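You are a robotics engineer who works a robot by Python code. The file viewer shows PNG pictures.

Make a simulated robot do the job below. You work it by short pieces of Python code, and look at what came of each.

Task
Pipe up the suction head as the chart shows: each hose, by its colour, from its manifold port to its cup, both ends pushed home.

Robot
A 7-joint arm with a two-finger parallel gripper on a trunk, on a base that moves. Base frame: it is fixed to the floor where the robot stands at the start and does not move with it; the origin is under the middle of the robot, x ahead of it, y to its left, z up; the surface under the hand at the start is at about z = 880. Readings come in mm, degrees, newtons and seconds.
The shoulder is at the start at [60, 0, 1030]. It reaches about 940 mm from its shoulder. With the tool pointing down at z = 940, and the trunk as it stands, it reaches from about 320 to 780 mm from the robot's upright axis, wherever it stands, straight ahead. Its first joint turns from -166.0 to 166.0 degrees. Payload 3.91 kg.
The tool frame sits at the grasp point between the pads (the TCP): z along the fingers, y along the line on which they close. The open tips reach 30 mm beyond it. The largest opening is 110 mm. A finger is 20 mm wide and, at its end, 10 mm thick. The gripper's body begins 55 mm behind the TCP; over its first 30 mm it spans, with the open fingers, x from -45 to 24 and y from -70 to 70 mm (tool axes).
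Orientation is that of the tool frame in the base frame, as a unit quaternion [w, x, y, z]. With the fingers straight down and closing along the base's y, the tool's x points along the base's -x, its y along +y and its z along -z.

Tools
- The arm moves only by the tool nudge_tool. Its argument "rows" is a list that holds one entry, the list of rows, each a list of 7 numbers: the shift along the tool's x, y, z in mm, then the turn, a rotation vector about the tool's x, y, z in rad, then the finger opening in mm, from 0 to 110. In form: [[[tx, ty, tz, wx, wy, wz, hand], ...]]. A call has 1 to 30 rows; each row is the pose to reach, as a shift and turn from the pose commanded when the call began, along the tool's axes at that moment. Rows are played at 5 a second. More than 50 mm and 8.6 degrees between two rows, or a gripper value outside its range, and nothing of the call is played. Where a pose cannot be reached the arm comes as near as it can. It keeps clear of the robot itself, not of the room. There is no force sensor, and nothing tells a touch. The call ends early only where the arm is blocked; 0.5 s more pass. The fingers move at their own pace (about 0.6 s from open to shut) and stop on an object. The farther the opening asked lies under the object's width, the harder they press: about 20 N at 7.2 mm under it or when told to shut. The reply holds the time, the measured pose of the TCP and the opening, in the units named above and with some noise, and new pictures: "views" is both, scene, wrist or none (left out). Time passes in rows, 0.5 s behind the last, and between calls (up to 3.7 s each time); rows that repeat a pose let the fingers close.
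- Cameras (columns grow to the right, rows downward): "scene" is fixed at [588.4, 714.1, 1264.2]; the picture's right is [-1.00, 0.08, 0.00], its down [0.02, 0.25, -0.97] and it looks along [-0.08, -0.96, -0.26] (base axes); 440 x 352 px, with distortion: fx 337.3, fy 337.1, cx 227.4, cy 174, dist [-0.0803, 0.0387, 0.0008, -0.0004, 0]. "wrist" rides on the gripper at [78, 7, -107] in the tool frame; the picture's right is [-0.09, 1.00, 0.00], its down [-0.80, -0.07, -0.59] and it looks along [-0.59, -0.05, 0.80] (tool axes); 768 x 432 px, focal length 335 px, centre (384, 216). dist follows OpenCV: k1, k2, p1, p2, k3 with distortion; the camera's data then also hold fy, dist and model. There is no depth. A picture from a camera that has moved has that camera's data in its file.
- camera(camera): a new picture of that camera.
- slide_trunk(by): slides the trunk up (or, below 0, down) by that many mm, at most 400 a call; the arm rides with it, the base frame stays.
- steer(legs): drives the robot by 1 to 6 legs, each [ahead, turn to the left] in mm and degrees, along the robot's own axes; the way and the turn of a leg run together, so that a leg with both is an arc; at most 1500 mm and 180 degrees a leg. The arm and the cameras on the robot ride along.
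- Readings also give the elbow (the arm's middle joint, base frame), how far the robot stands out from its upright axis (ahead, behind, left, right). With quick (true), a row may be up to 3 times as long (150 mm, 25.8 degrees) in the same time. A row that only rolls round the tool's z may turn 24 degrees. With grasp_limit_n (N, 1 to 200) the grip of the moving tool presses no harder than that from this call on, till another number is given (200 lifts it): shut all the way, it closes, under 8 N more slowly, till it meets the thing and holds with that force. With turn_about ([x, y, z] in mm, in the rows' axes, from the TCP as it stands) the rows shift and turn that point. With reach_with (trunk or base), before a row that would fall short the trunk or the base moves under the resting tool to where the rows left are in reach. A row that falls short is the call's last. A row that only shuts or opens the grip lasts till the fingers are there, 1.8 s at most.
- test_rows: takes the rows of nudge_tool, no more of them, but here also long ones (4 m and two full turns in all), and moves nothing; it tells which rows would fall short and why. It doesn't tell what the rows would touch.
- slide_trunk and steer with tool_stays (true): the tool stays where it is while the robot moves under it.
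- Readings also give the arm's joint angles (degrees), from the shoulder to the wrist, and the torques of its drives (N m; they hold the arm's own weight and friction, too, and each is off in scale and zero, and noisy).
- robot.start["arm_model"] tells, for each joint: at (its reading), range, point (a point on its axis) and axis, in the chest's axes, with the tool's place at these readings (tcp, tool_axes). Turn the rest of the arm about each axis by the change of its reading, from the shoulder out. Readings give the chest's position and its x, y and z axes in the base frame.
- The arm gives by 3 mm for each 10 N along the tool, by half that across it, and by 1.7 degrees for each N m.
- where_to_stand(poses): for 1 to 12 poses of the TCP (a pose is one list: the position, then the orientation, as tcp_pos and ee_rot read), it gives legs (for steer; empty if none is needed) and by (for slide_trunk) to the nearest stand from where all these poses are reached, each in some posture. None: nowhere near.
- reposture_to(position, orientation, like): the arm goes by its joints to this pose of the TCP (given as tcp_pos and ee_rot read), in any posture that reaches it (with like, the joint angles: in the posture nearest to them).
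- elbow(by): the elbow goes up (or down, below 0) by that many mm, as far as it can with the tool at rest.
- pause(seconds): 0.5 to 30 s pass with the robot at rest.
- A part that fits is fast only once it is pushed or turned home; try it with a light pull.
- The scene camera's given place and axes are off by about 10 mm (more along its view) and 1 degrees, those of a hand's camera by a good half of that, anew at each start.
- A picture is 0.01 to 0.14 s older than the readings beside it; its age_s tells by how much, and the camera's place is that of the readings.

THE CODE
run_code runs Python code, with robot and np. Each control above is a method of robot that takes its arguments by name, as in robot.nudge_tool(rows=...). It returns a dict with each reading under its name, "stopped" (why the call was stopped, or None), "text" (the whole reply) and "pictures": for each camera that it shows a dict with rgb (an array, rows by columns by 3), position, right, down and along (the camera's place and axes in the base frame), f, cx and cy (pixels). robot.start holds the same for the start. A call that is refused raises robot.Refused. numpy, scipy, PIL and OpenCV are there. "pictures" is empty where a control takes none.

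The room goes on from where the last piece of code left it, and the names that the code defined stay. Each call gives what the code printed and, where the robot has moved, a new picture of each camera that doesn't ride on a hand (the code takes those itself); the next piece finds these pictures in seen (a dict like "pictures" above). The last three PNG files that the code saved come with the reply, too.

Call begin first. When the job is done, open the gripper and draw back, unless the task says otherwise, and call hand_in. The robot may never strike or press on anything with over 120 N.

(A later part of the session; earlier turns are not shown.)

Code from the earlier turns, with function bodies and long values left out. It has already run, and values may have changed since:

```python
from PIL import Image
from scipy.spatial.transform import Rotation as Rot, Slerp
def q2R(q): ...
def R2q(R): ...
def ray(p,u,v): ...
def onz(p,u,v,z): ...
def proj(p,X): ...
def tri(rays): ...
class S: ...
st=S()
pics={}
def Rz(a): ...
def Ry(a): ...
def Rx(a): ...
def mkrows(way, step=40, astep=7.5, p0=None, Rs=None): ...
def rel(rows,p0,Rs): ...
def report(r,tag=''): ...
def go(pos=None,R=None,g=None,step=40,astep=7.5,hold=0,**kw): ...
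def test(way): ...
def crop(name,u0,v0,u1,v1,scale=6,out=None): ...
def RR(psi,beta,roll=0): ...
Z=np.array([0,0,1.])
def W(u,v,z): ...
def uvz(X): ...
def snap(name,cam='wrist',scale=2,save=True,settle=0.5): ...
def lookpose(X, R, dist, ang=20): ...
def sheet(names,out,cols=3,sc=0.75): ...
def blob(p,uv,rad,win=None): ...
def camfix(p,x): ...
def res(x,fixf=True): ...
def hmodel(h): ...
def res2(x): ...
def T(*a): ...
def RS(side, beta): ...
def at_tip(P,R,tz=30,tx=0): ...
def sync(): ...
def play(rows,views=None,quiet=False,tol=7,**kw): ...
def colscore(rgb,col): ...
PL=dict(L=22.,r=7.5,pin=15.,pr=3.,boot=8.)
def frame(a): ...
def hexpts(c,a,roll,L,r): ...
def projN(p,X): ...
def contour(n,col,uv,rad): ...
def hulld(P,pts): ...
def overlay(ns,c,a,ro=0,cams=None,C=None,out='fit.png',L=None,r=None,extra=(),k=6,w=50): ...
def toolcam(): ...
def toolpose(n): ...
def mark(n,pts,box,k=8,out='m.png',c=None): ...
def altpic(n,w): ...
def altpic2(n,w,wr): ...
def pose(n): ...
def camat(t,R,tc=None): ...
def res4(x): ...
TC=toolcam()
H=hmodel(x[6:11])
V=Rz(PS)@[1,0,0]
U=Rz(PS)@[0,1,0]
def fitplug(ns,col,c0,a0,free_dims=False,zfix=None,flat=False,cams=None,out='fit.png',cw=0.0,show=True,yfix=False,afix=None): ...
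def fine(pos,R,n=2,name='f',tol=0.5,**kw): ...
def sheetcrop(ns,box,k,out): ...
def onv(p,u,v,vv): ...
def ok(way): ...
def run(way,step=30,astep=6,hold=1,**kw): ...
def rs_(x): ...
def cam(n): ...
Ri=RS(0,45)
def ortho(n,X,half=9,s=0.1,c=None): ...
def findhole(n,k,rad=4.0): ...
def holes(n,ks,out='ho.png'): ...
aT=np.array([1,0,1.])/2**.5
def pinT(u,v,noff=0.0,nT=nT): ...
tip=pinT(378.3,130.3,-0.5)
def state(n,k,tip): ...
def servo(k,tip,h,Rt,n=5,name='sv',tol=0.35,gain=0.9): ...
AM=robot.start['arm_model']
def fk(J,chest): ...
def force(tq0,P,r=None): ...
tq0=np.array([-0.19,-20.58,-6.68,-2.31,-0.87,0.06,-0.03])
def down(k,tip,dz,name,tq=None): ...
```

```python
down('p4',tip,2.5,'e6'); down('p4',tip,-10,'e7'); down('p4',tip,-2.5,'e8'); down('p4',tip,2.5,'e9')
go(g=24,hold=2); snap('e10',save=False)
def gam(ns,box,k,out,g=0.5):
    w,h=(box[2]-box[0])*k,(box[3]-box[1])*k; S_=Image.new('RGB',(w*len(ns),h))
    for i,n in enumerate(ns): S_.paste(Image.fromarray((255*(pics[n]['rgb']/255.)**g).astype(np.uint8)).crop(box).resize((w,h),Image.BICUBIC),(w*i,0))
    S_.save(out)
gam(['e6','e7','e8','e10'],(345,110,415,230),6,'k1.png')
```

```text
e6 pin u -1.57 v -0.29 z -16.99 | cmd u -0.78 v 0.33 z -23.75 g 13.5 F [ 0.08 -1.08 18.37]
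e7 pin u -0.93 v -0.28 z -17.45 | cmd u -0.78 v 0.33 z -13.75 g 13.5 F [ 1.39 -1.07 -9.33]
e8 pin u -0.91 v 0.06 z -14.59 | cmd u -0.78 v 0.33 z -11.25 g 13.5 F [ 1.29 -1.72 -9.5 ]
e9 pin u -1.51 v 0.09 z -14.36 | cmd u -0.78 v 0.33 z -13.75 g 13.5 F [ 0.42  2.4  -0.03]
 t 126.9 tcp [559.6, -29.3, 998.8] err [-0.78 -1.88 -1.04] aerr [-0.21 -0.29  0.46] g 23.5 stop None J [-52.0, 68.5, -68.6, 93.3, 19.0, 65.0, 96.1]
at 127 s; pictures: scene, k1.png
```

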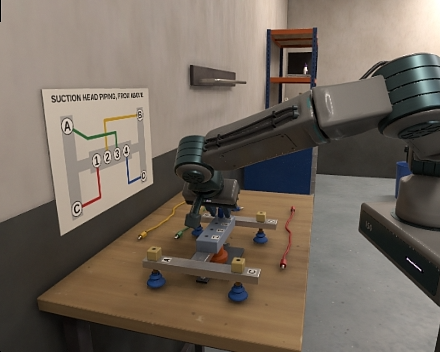

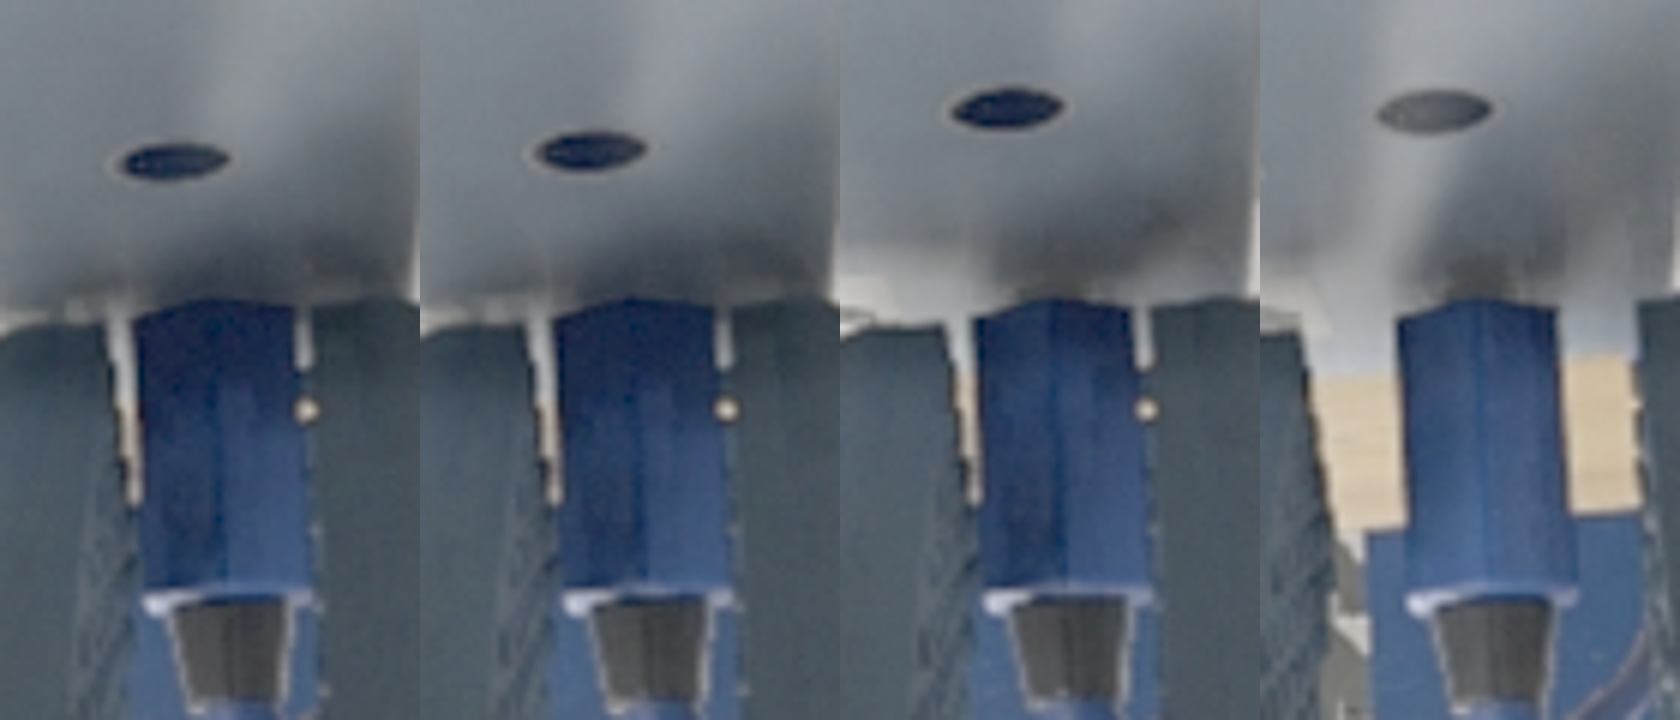

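```python
down('p4',tip,-4.5,'f0'); go(g=0,hold=3); down('p4',tip,0,'f1')
for i in range(2,10):
    e,F=down('p4',tip,2,'f%d'%i)
    if F[2]>16.5: break
nl='f%d'%i
down('p4',tip,-5,'f10'); go(g=24,hold=2); snap('f11',save=False)
gam(['f1','f3','f4',nl,'f11'],(350,110,410,230),6,'k1.png')
```

```text
f0 pin u -1.20 v 0.74 z -9.87 | cmd u -0.78 v 0.33 z -9.25 g 23.5 F [-0.09  0.04  0.34]
 t 129.6 tcp [560.3, -28.3, 1003.8] err [-0.08 -0.88 -0.54] aerr [-0.3  -0.23  0.35] g 13.5 stop None J [-52.0, 68.2, -68.9, 93.1, 18.7, 65.5, 95.9]
f1 pin u -1.21 v 0.41 z -9.71 | cmd u -0.78 v 0.33 z -9.25 g 13.5 F [-0.39 -1.03  1.66]
f2 pin u -1.82 v 0.45 z -9.96 | cmd u -0.78 v 0.33 z -11.25 g 13.5 F [-0.83 -0.48  5.6 ]
f3 pin u -1.56 v 0.03 z -10.03 | cmd u -0.78 v 0.33 z -13.25 g 13.5 F [-0.88 -0.95  8.01]
f4 pin u -2.02 v 0.77 z -10.37 | cmd u -0.78 v 0.33 z -15.25 g 13.5 F [-1.21 -2.69 10.59]
f5 pin u -1.47 v 0.56 z -11.93 | cmd u -0.78 v 0.33 z -17.25 g 13.5 F [-1.49 -3.02 11.15]
f6 pin u -1.48 v -0.23 z -11.57 | cmd u -0.78 v 0.33 z -19.25 g 13.5 F [-1.37 -1.15 15.16]
f7 pin u -1.63 v 0.00 z -11.95 | cmd u -0.78 v 0.33 z -21.25 g 13.5 F [-2.02 -3.   20.2 ]
f10 pin u -1.71 v 0.21 z -11.79 | cmd u -0.78 v 0.33 z -16.25 g 13.5 F [-1.25 -0.87 12.98]
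 t 136.6 tcp [560.4, -26.9, 996.4] err [ 0.02  0.52 -0.94] aerr [-0.34  0.01  0.27] g 24.4 stop None J [-51.9, 68.7, -68.3, 93.1, 19.0, 65.2, 96.3]
at 137 s; pictures: scene, k1.png
```

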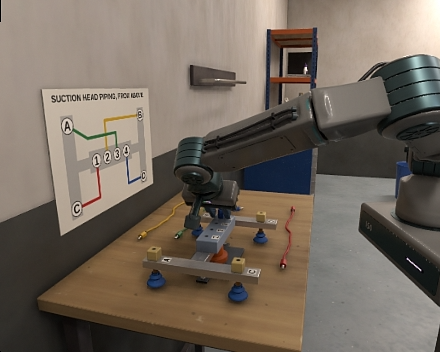

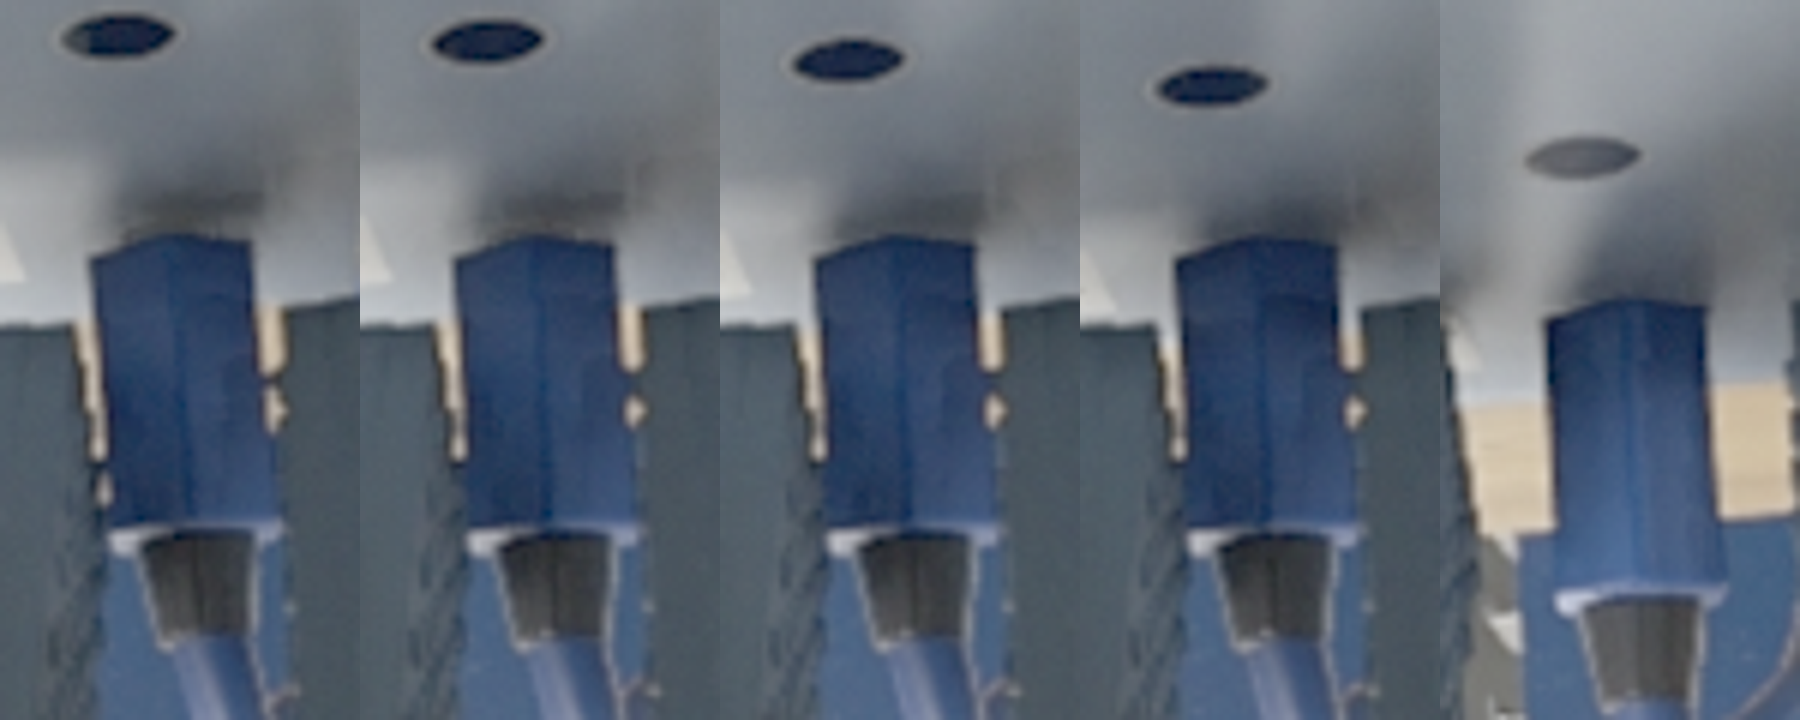

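```python
go(st.pos+[0,0,4],g=30,step=4); go(st.pos-st.R[:,2]*50,step=15); snap('g0')
R1=RS(0,0); R2=RS(-90,0); R3=RS(-130,-15)
way=[(at_tip(W(-10,0,1130),Ri),Ri,40),(at_tip(W(-120,-40,1130),RS(-45,10)),RS(-45,10),40),(at_tip(W(-250,-30,1080),R2),R2,40)]
run(way); snap('g1'); snap('s',cam='scene',save=False); crop('s',100,60,360,320,4,'s.png')
```

```text
t 137.6 tcp [559.5, -27.2, 999.1] err [-0.88  0.22 -2.24] aerr [-0.34  0.01  0.27] g 30.4 stop None J [-52.1, 68.4, -68.6, 93.3, 18.8, 65.3, 96.2]
 t 138.9 tcp [570.9, 4.4, 1035.8] err [-1.04 -1.59 -0.89] aerr [-0.34  0.01  0.27] g 30.4 stop None J [-53.5, 66.5, -70.2, 88.0, 17.0, 72.4, 97.4]
 t 144.2 tcp [460.2, -222.3, 1109.9] err [-0.91 -0.74 -0.1 ] aerr [-0.13 -0.09  0.22] g 40.8 stop None J [-8.8, 23.2, -47.3, 107.5, 20.1, 57.8, -28.3]
at 145 s; pictures: scene, g0.png, g1.png, s.png
```

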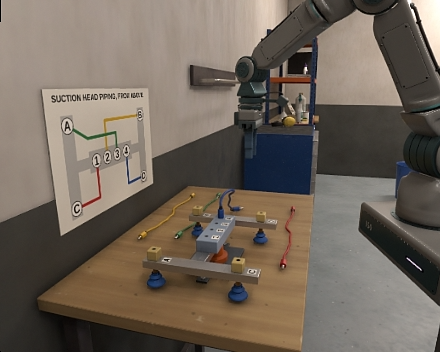

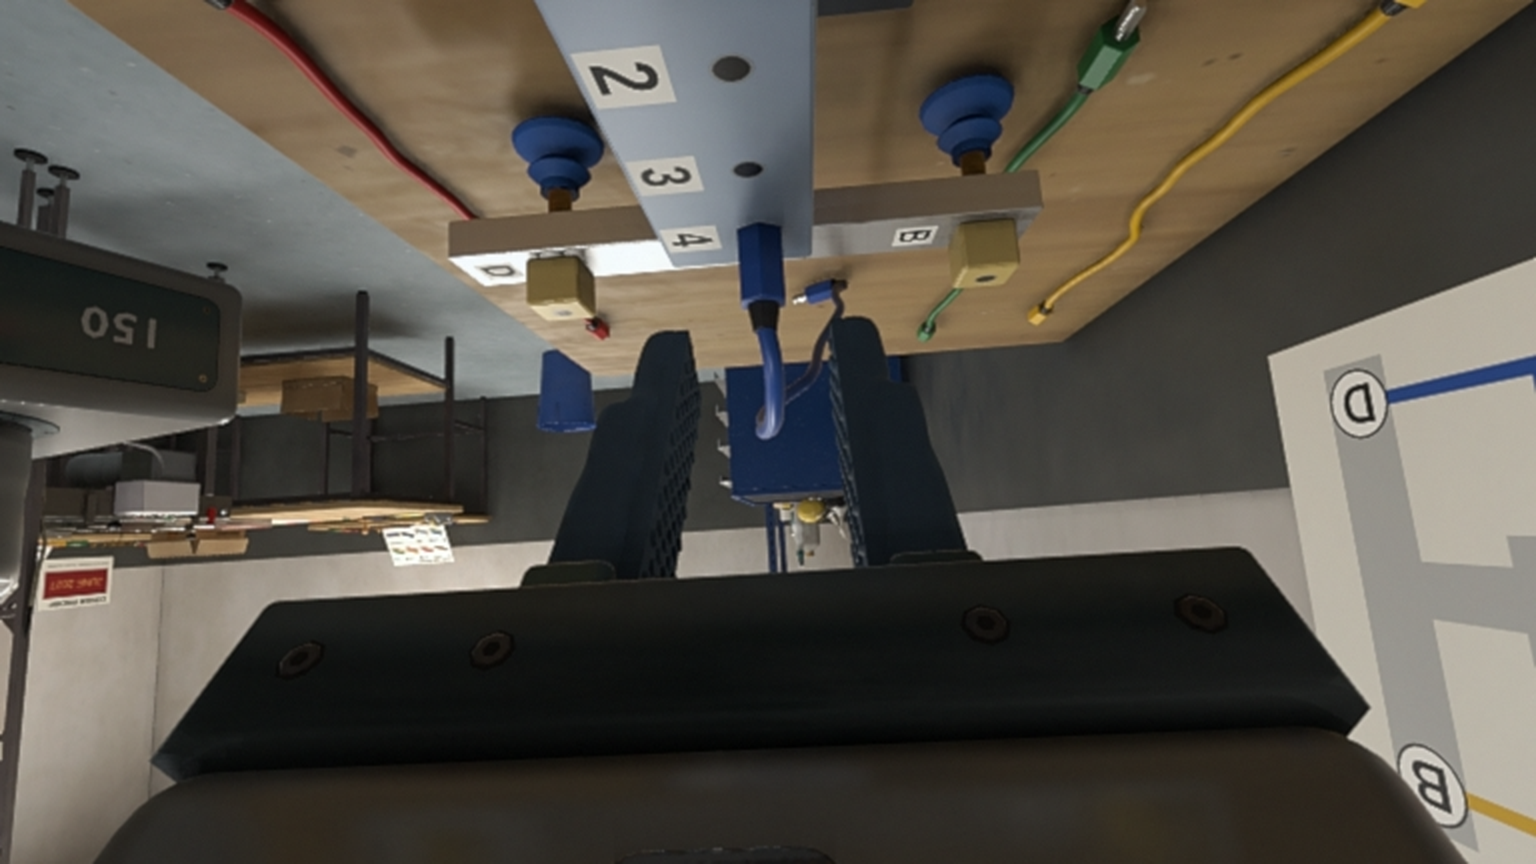

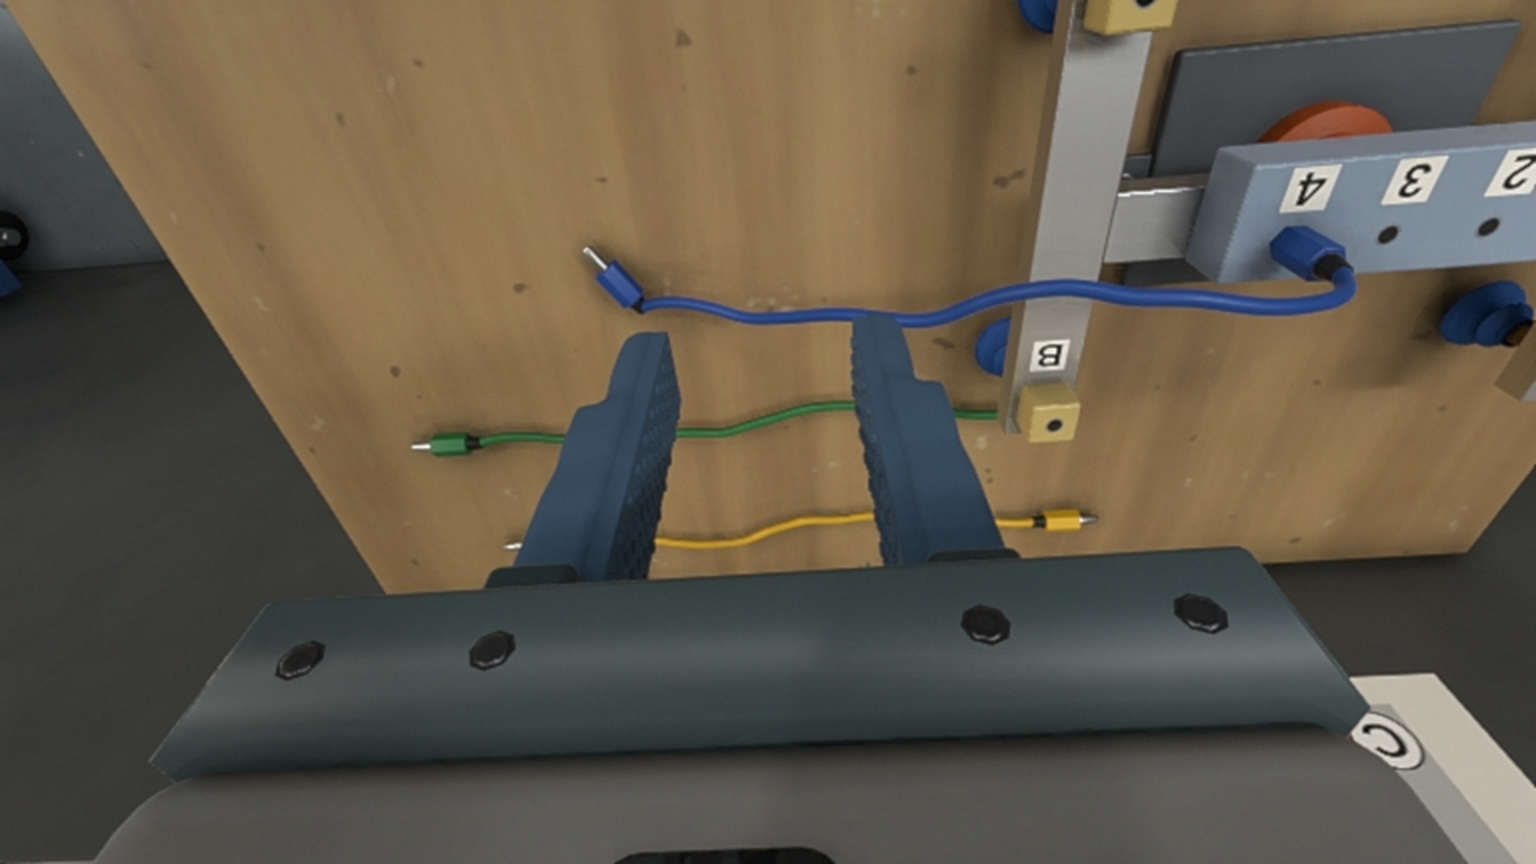

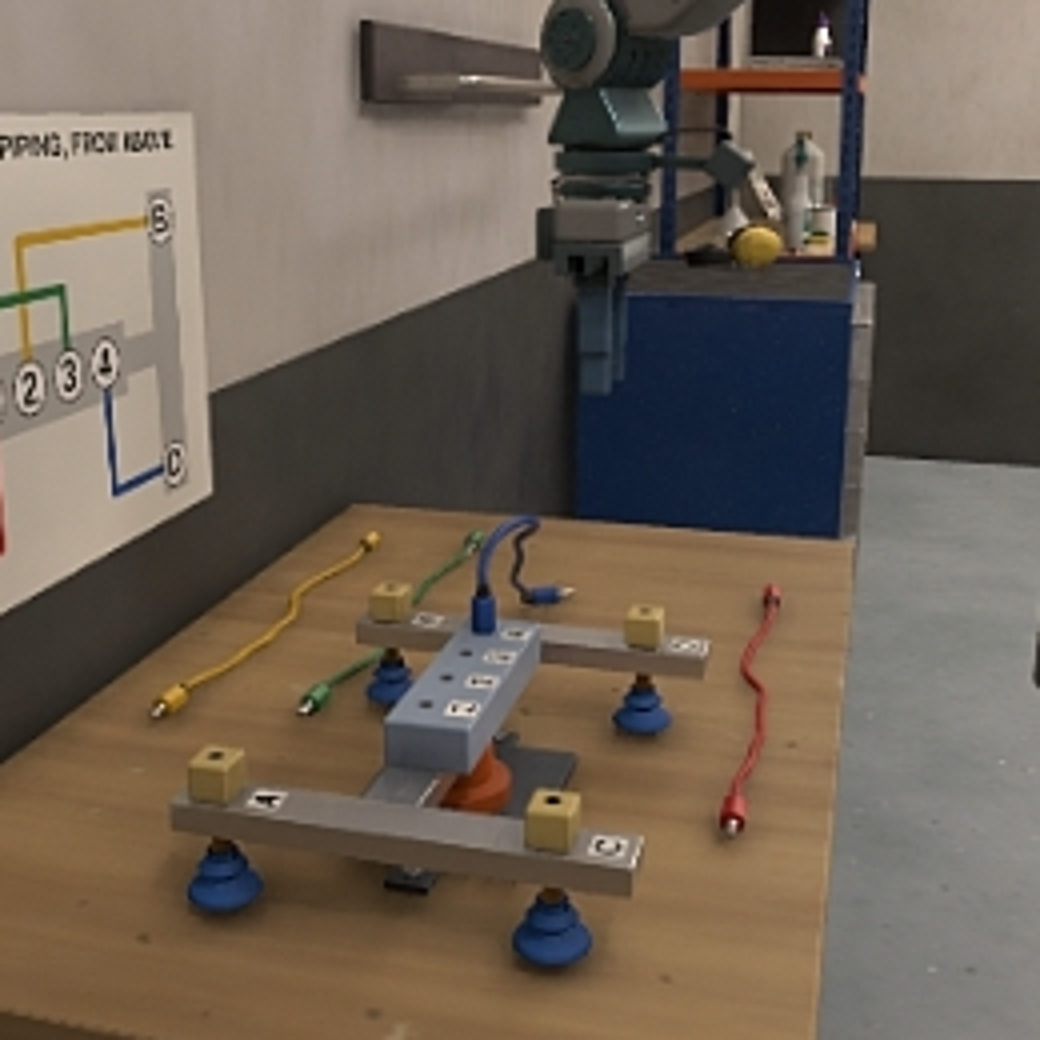

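```python
for uv in [(75,380),(685,354)]:
    o,d=ray(TC,*uv); print('body corner',o+d*(24-o[0])/d[0])
print('blue free',uvz(onz(cam('g1'),310,142,887.5)),'green-',uvz(onz(cam('g1'),224.5,222,887.5)))
ZP=887.5
Pg=onz(cam('g1'),224.5,222,ZP)
Rp=RS(180,-45)
way=[(at_tip(W(-380,60,1080),RS(225,-20)),RS(225,-20),40),(at_tip(Pg+[0,0,110],Rp),Rp,40),(at_tip(Pg+[0,0,40],Rp),Rp,40)]
run(way); snap('h1')
c,a,ro=fitplug(['h1'],'green',Pg,-U,zfix=ZP,flat=True)
```

```text
body corner [ 24.   -53.54 -75.54]
body corner [ 24.    53.87 -75.66]
blue free [-333.02   31.59  887.5 ] green- [-462.38  128.42  887.5 ]
 t 149.5 tcp [548.6, -456.3, 947.8] err [ 0.3  -2.28 -0.91] aerr [-0.23 -0.23  0.17] g 40.8 stop None J [8.6, 64.5, -39.7, 75.6, -14.7, 40.4, -86.2]
c [-460.02  128.58  887.5 ] a(uvz) [-1.0, -0.022, -0.0] az -178.7 el -0.0 roll 59 L 21.00 r 7.40 mad 0.14
at 150 s; pictures: scene, h1.png, fit.png
```

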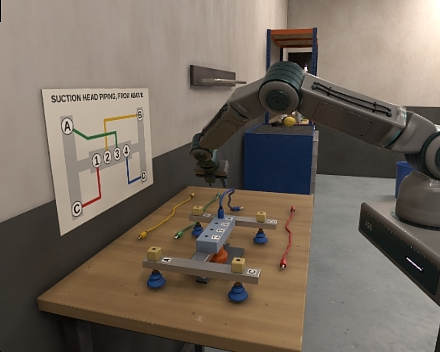

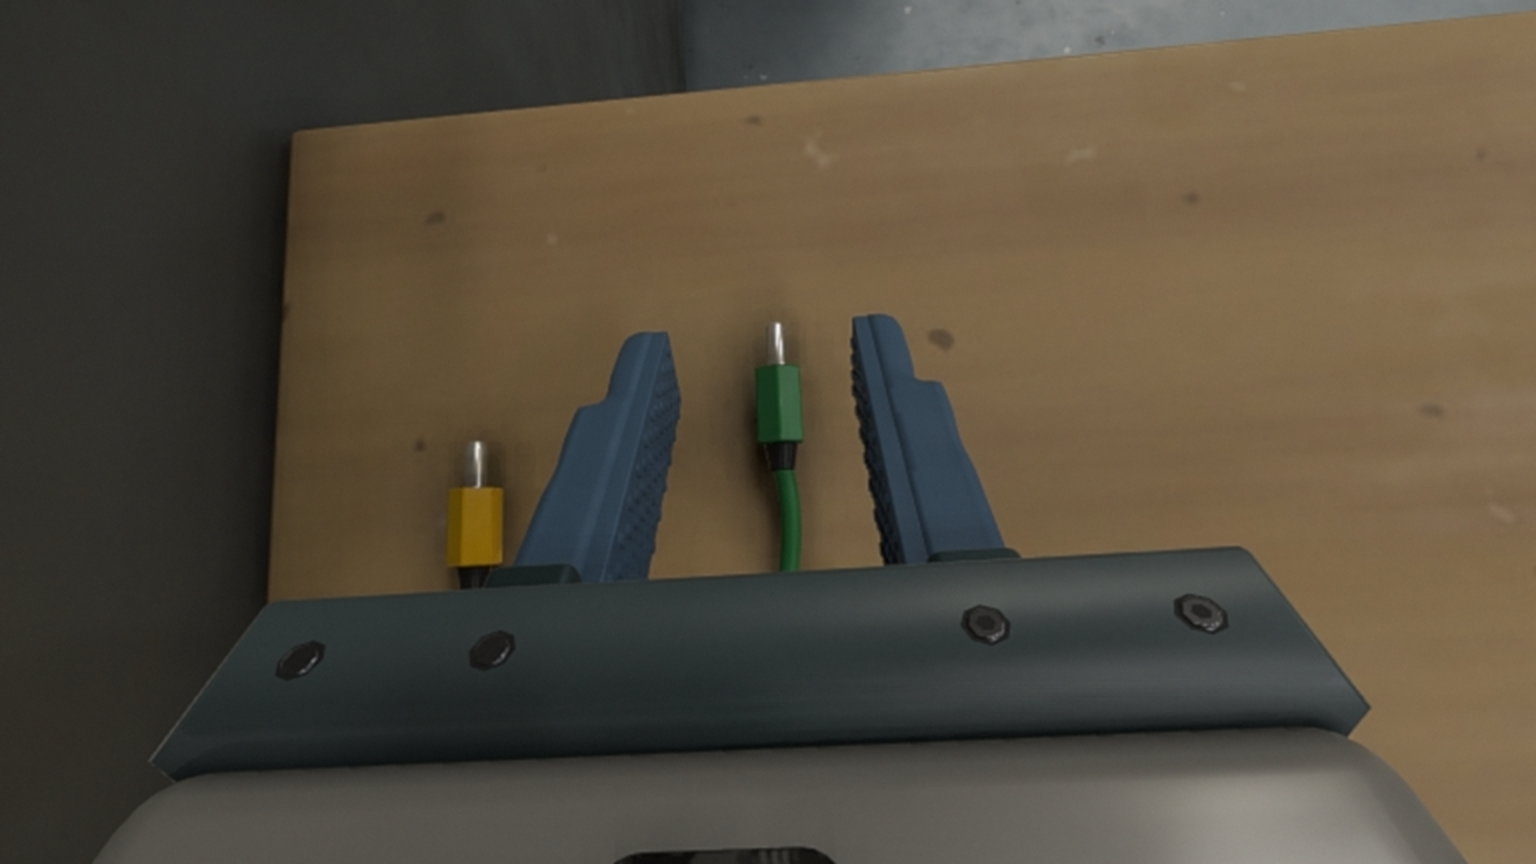

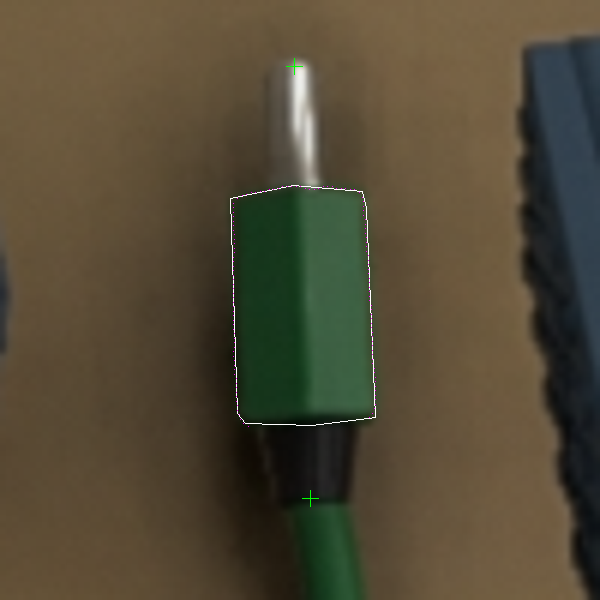

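```python
PL['pin']=15.
def azof(a): return np.degrees(np.arctan2(a@V,a@U))
def pick_down(col,c,a,pre,al=45,back=1.0):
    Rg=RS(azof(a),-al); ztip=880+1.5+10*np.sin(np.radians(al))
    G=np.r_[c[:2]-a[:2]*back,ztip]
    run([(at_tip(G+[0,0,9],Rg),Rg,28)],step=15,quiet=True)
    for i in range(5):
        snap(pre,save=False); c,a,ro=fitplug([pre],col,c,a,zfix=ZP,flat=True); t,R=pose(pre)
        G=np.r_[c[:2]-a[:2]*back,ztip]; Rg=RS(azof(a),-al); e=G-(t+R@[0,0,30]); er=Rot.from_matrix(Rg@R.T).as_rotvec()
        print('  need',np.array([e@a,e@np.cross(Z,a),e[2]]),np.degrees(er))
        if i>0 and np.linalg.norm(e[:2])<1.0 and abs(e[2])<0.9: break
        if i==4: break
        Rn=Rot.from_rotvec(er).as_matrix()@st.R if np.degrees(np.linalg.norm(er))>0.7 else st.R
        go(st.pos+st.R@[0,0,30]-Rn@[0,0,30]+e*(0.9 if i==0 else 0.8),Rn,step=4,quiet=True)
    return c,a
def grab(pre,lift=40):
    go(g=16,hold=1,quiet=True); go(g=0,hold=3); snap(pre+'a',save=False)
    t,R=pose(pre+'a'); st.noff=(t+R@[0,0,30])[2]-ZP; print('noff',st.noff)
    go(st.pos+[0,0,lift],step=12,hold=1); snap(pre+'b',save=False)
c,a=pick_down('green',c,a,'h2'); grab('h3')
gam(['h2','h3a','h3b'],(335,110,435,250),6,'k1.png',0.8)
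```

```text
c [-460.39  128.15  887.5 ] a(uvz) [-1.0, -0.026, -0.0] az -178.5 el -0.0 roll 58 L 21.00 r 7.40 mad 0.14
  need [-0.81 -1.26 -8.89] [ 0.29  0.11 -0.55]
c [-460.35  127.7   887.5 ] a(uvz) [-0.999, -0.032, -0.0] az -178.2 el -0.0 roll 57 L 21.00 r 7.40 mad 0.15
  need [-0.15 -1.4  -2.11] [ 0.21  0.05 -0.76]
c [-460.47  128.    887.5 ] a(uvz) [-1.0, -0.031, -0.0] az -178.2 el -0.0 roll 57 L 21.00 r 7.40 mad 0.22
  need [0.46 0.23 0.55] [0.1  0.06 0.01]
 t 155.2 tcp [549.2, -451.2, 911.4] err [ 0.72 -1.55  2.24] aerr [-0.28 -0.12  0.27] g 13.6 stop None J [8.2, 69.1, -40.2, 73.5, -12.2, 40.6, -83.9]
noff 2.453145840060529
 t 156.7 tcp [550.1, -450.9, 949.7] err [ 1.62 -1.25  0.54] aerr [-0.28 -0.12  0.27] g 13.6 stop None J [8.0, 64.9, -40.4, 74.5, -13.2, 42.8, -85.8]
at 157 s; pictures: scene, fit.png, k1.png
```

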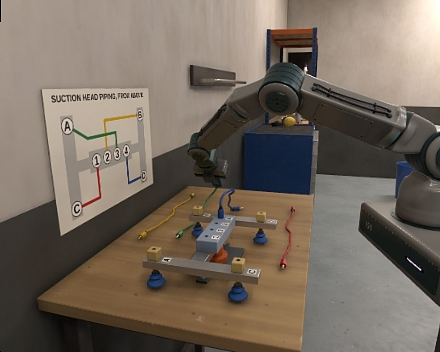

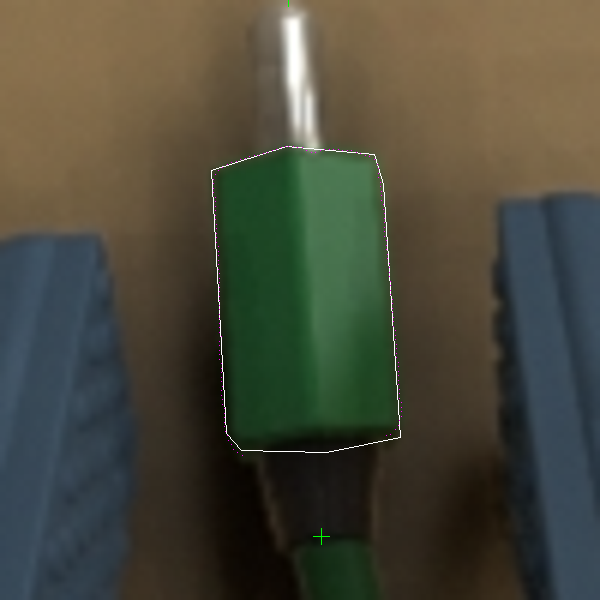

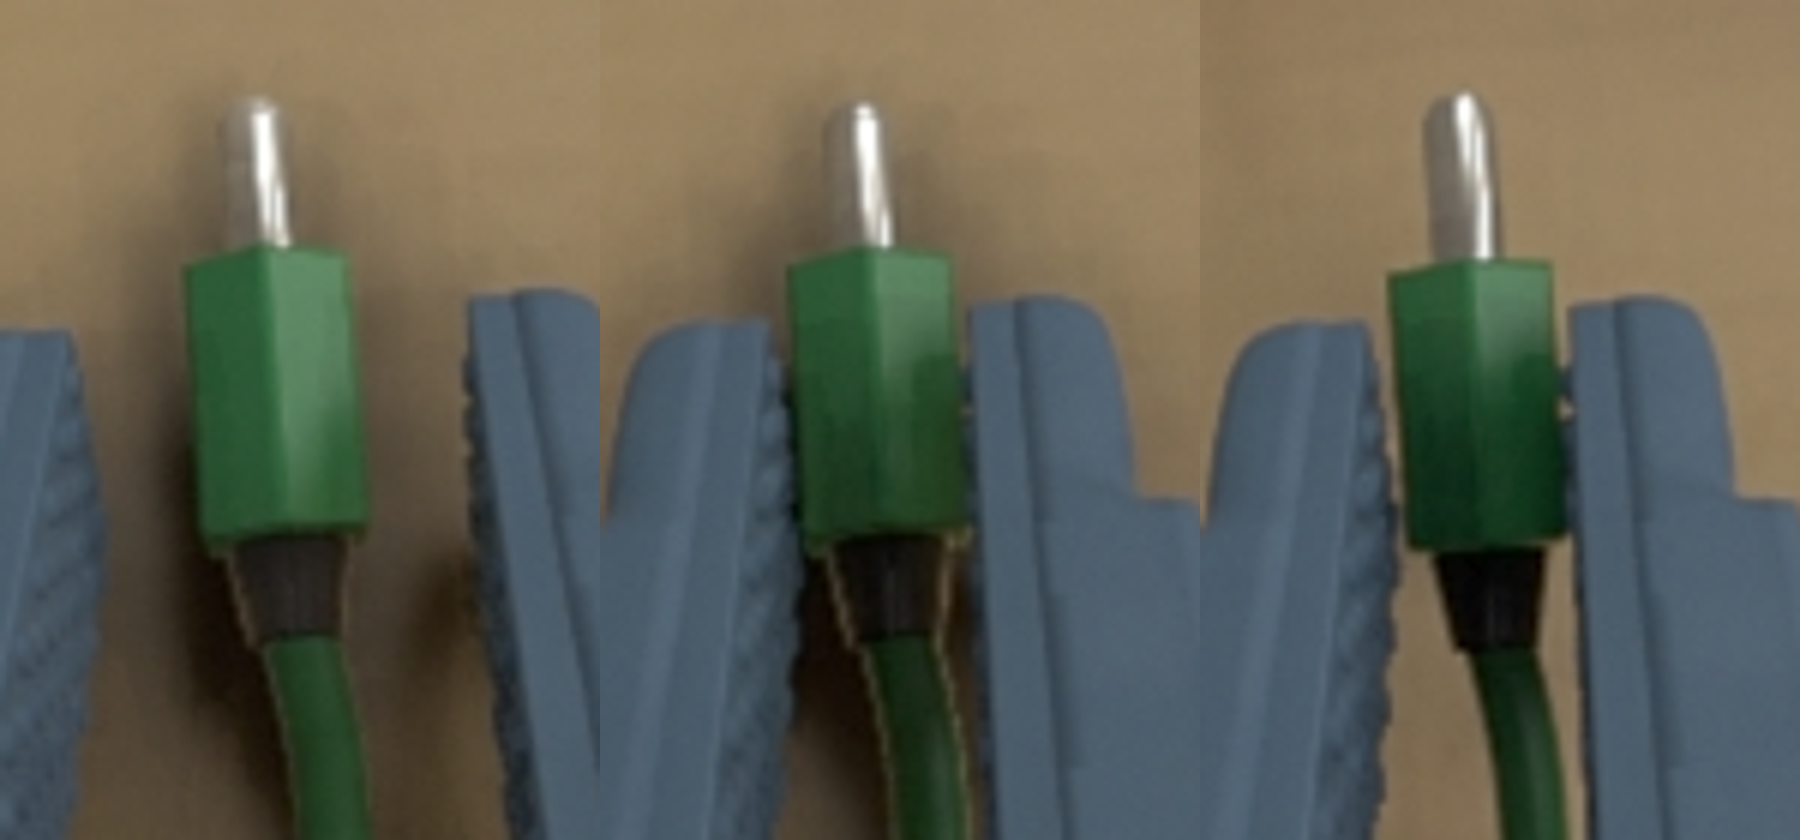

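```python
go(st.pos-[0,0,36],step=10,quiet=True); go(g=28,hold=2); go(st.pos+[0,0,8],step=8,quiet=True); snap('h4',save=False)
c,a,ro=fitplug(['h4'],'green',c,a,zfix=ZP,flat=True)
def pick_down(col,c,a,pre,al=45,back=-1.0,clr=0.3,ztol=0.7):
    Rg=RS(azof(a),-al); ztip=880+clr+10*np.sin(np.radians(al))
    G=np.r_[c[:2]-a[:2]*back,ztip]
    run([(at_tip(G+[0,0,7],Rg),Rg,28)],step=15,quiet=True); tq=None
    for i in range(7):
        snap(pre,save=False); c,a,ro=fitplug([pre],col,c,a,zfix=ZP,flat=True); t,R=pose(pre)
        if tq is None: tq=np.array(st.last['joint torques'])
        G=np.r_[c[:2]-a[:2]*back,ztip]; Rg=RS(azof(a),-al); e=G-(t+R@[0,0,30]); er=Rot.from_matrix(Rg@R.T).as_rotvec()
        print('  need',np.array([e@a,e@np.cross(Z,a),e[2]]),np.degrees(er),'F',force(tq,G)[0])
        if i>0 and abs(e@a)<0.8 and np.linalg.norm(e[:2])<1.3 and abs(e[2])<ztol: break
        if i==6: break
        Rn=Rot.from_rotvec(er).as_matrix()@st.R if np.degrees(np.linalg.norm(er))>0.9 else st.R
        go(st.pos+st.R@[0,0,30]-Rn@[0,0,30]+e*(0.9 if i==0 else 0.8),Rn,step=4,quiet=True)
    return c,a
c,a=pick_down('green',c,a,'h2'); grab('h3')
gam(['h2','h3a','h3b'],(335,110,435,250),6,'k1.png',0.8)
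```

```text
t 159.4 tcp [549.6, -451.4, 914.7] err [ 1.12 -1.75  1.54] aerr [-0.28 -0.12  0.27] g 28.7 stop None J [8.4, 68.4, -39.7, 73.7, -13.1, 40.9, -83.7]
c [-461.62  127.91  887.5 ] a(uvz) [-0.998, -0.06, -0.0] az -176.5 el -0.0 roll 59 L 21.00 r 7.40 mad 0.12
c [-461.35  128.48  887.5 ] a(uvz) [-0.998, -0.062, -0.0] az -176.5 el -0.0 roll 57 L 21.00 r 7.40 mad 0.16
  need [ 0.09 -1.98 -8.87] [ 0.15  0.08 -0.2 ] F [0. 0. 0.]
c [-461.65  128.91  887.5 ] a(uvz) [-0.998, -0.066, -0.0] az -176.2 el -0.0 roll 57 L 21.00 r 7.40 mad 0.18
  need [-0.94  0.64 -2.36] [ 0.14  0.09 -0.46] F [0.01 0.26 0.11]
c [-461.2   128.18  887.5 ] a(uvz) [-0.998, -0.063, -0.0] az -176.4 el -0.0 roll 57 L 21.00 r 7.40 mad 0.18
  need [-1.05  0.6  -0.35] [ 0.23  0.02 -0.34] F [-0.24  0.32  1.45]
c [-461.19  127.81  887.5 ] a(uvz) [-0.998, -0.065, -0.0] az -176.3 el -0.0 roll 56 L 21.00 r 7.40 mad 0.17
  need [-1.1   0.02  0.16] [ 0.34 -0.19 -0.36] F [-1.58 -1.61  3.83]
c [-461.04  128.49  887.5 ] a(uvz) [-0.998, -0.063, -0.0] az -176.4 el -0.0 roll 57 L 21.00 r 7.40 mad 0.17
  need [0.7  0.18 0.21] [ 0.49 -0.13 -0.46] F [-3.13 -0.17  3.92]
 t 167.3 tcp [549.8, -452.8, 908.0] err [ 0.7  -0.78  2.44] aerr [-0.53  0.12  0.21] g 13.7 stop None J [9.0, 69.8, -39.5, 71.8, -12.9, 42.4, -82.4]
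noff -0.691115358877255
 t 168.8 tcp [549.2, -453.1, 948.8] err [ 0.1  -1.08  3.24] aerr [-0.33 -0.18  0.22] g 13.7 stop None J [8.9, 65.4, -39.6, 73.0, -13.8, 44.3, -84.5]
at 169 s; pictures: scene, fit.png, k1.png
```

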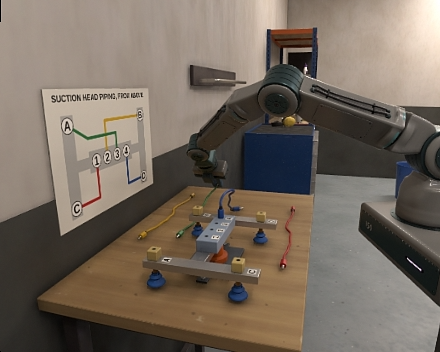

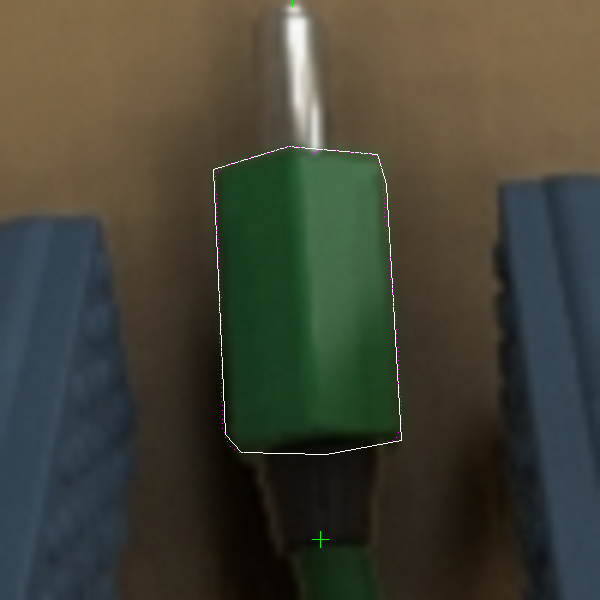

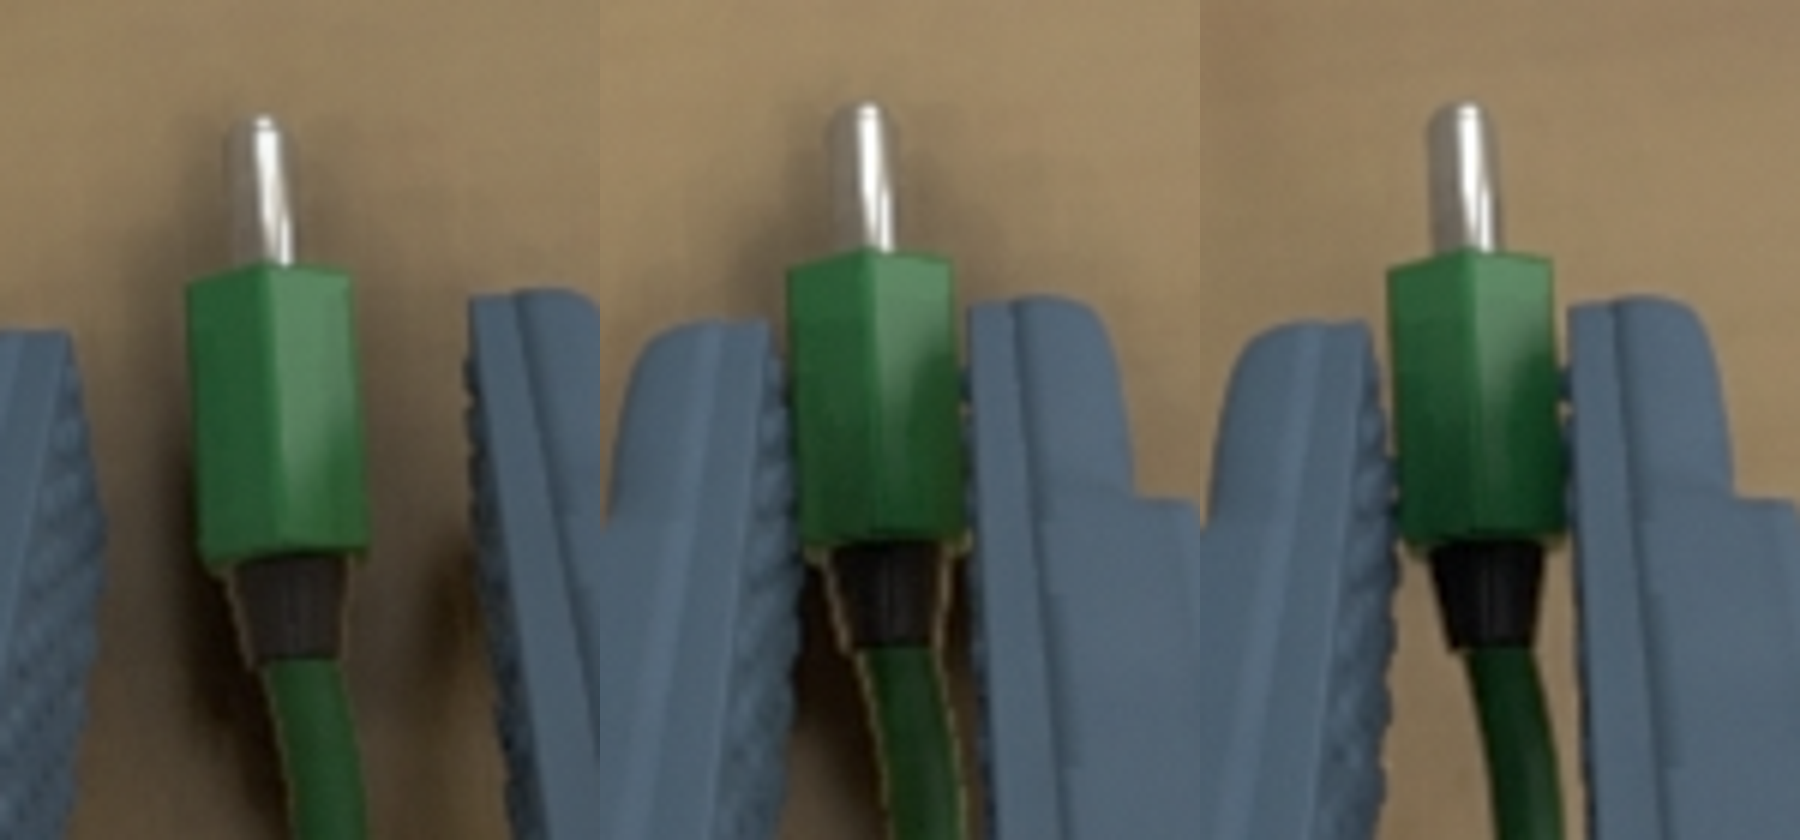

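```python
def wp(u,v,z,side,beta,g=0):
    R=RS(side,beta); return (at_tip(W(u,v,z),R),R,g)
run([wp(-430,128,1020,183,-40),wp(-380,125,1120,183,-15),wp(-340,100,1205,190,10)],step=20,astep=5); snap('s1',cam='scene',save=False)
run([wp(-280,65,1220,250,15),wp(-240,105,1220,310,20),wp(-215,140,1220,345,22)],step=15,astep=4); robot.pause(seconds=2)
snap('h5'); snap('s',cam='scene',save=False); gam(['s1','s'],(100,40,360,300),3,'s.png',1); gam(['h3b','h5'],(335,110,435,250),6,'k1.png',0.7)
```

```text
t 173.4 tcp [550.8, -351.9, 1234.7] err [-1.2   1.78  0.16] aerr [-0.24 -0.13  0.23] g 13.7 stop None J [30.6, 37.5, -17.0, 55.3, 19.9, 90.9, -105.7]
 t 184.3 tcp [632.7, -231.7, 1249.9] err [-1.31  1.17  2.08] aerr [-0.18 -0.2   0.5 ] g 13.7 stop None J [-10.4, 42.6, -53.7, 58.9, 13.8, 81.1, 61.6]
at 189 s; pictures: scene, h5.png, s.png, k1.png
```

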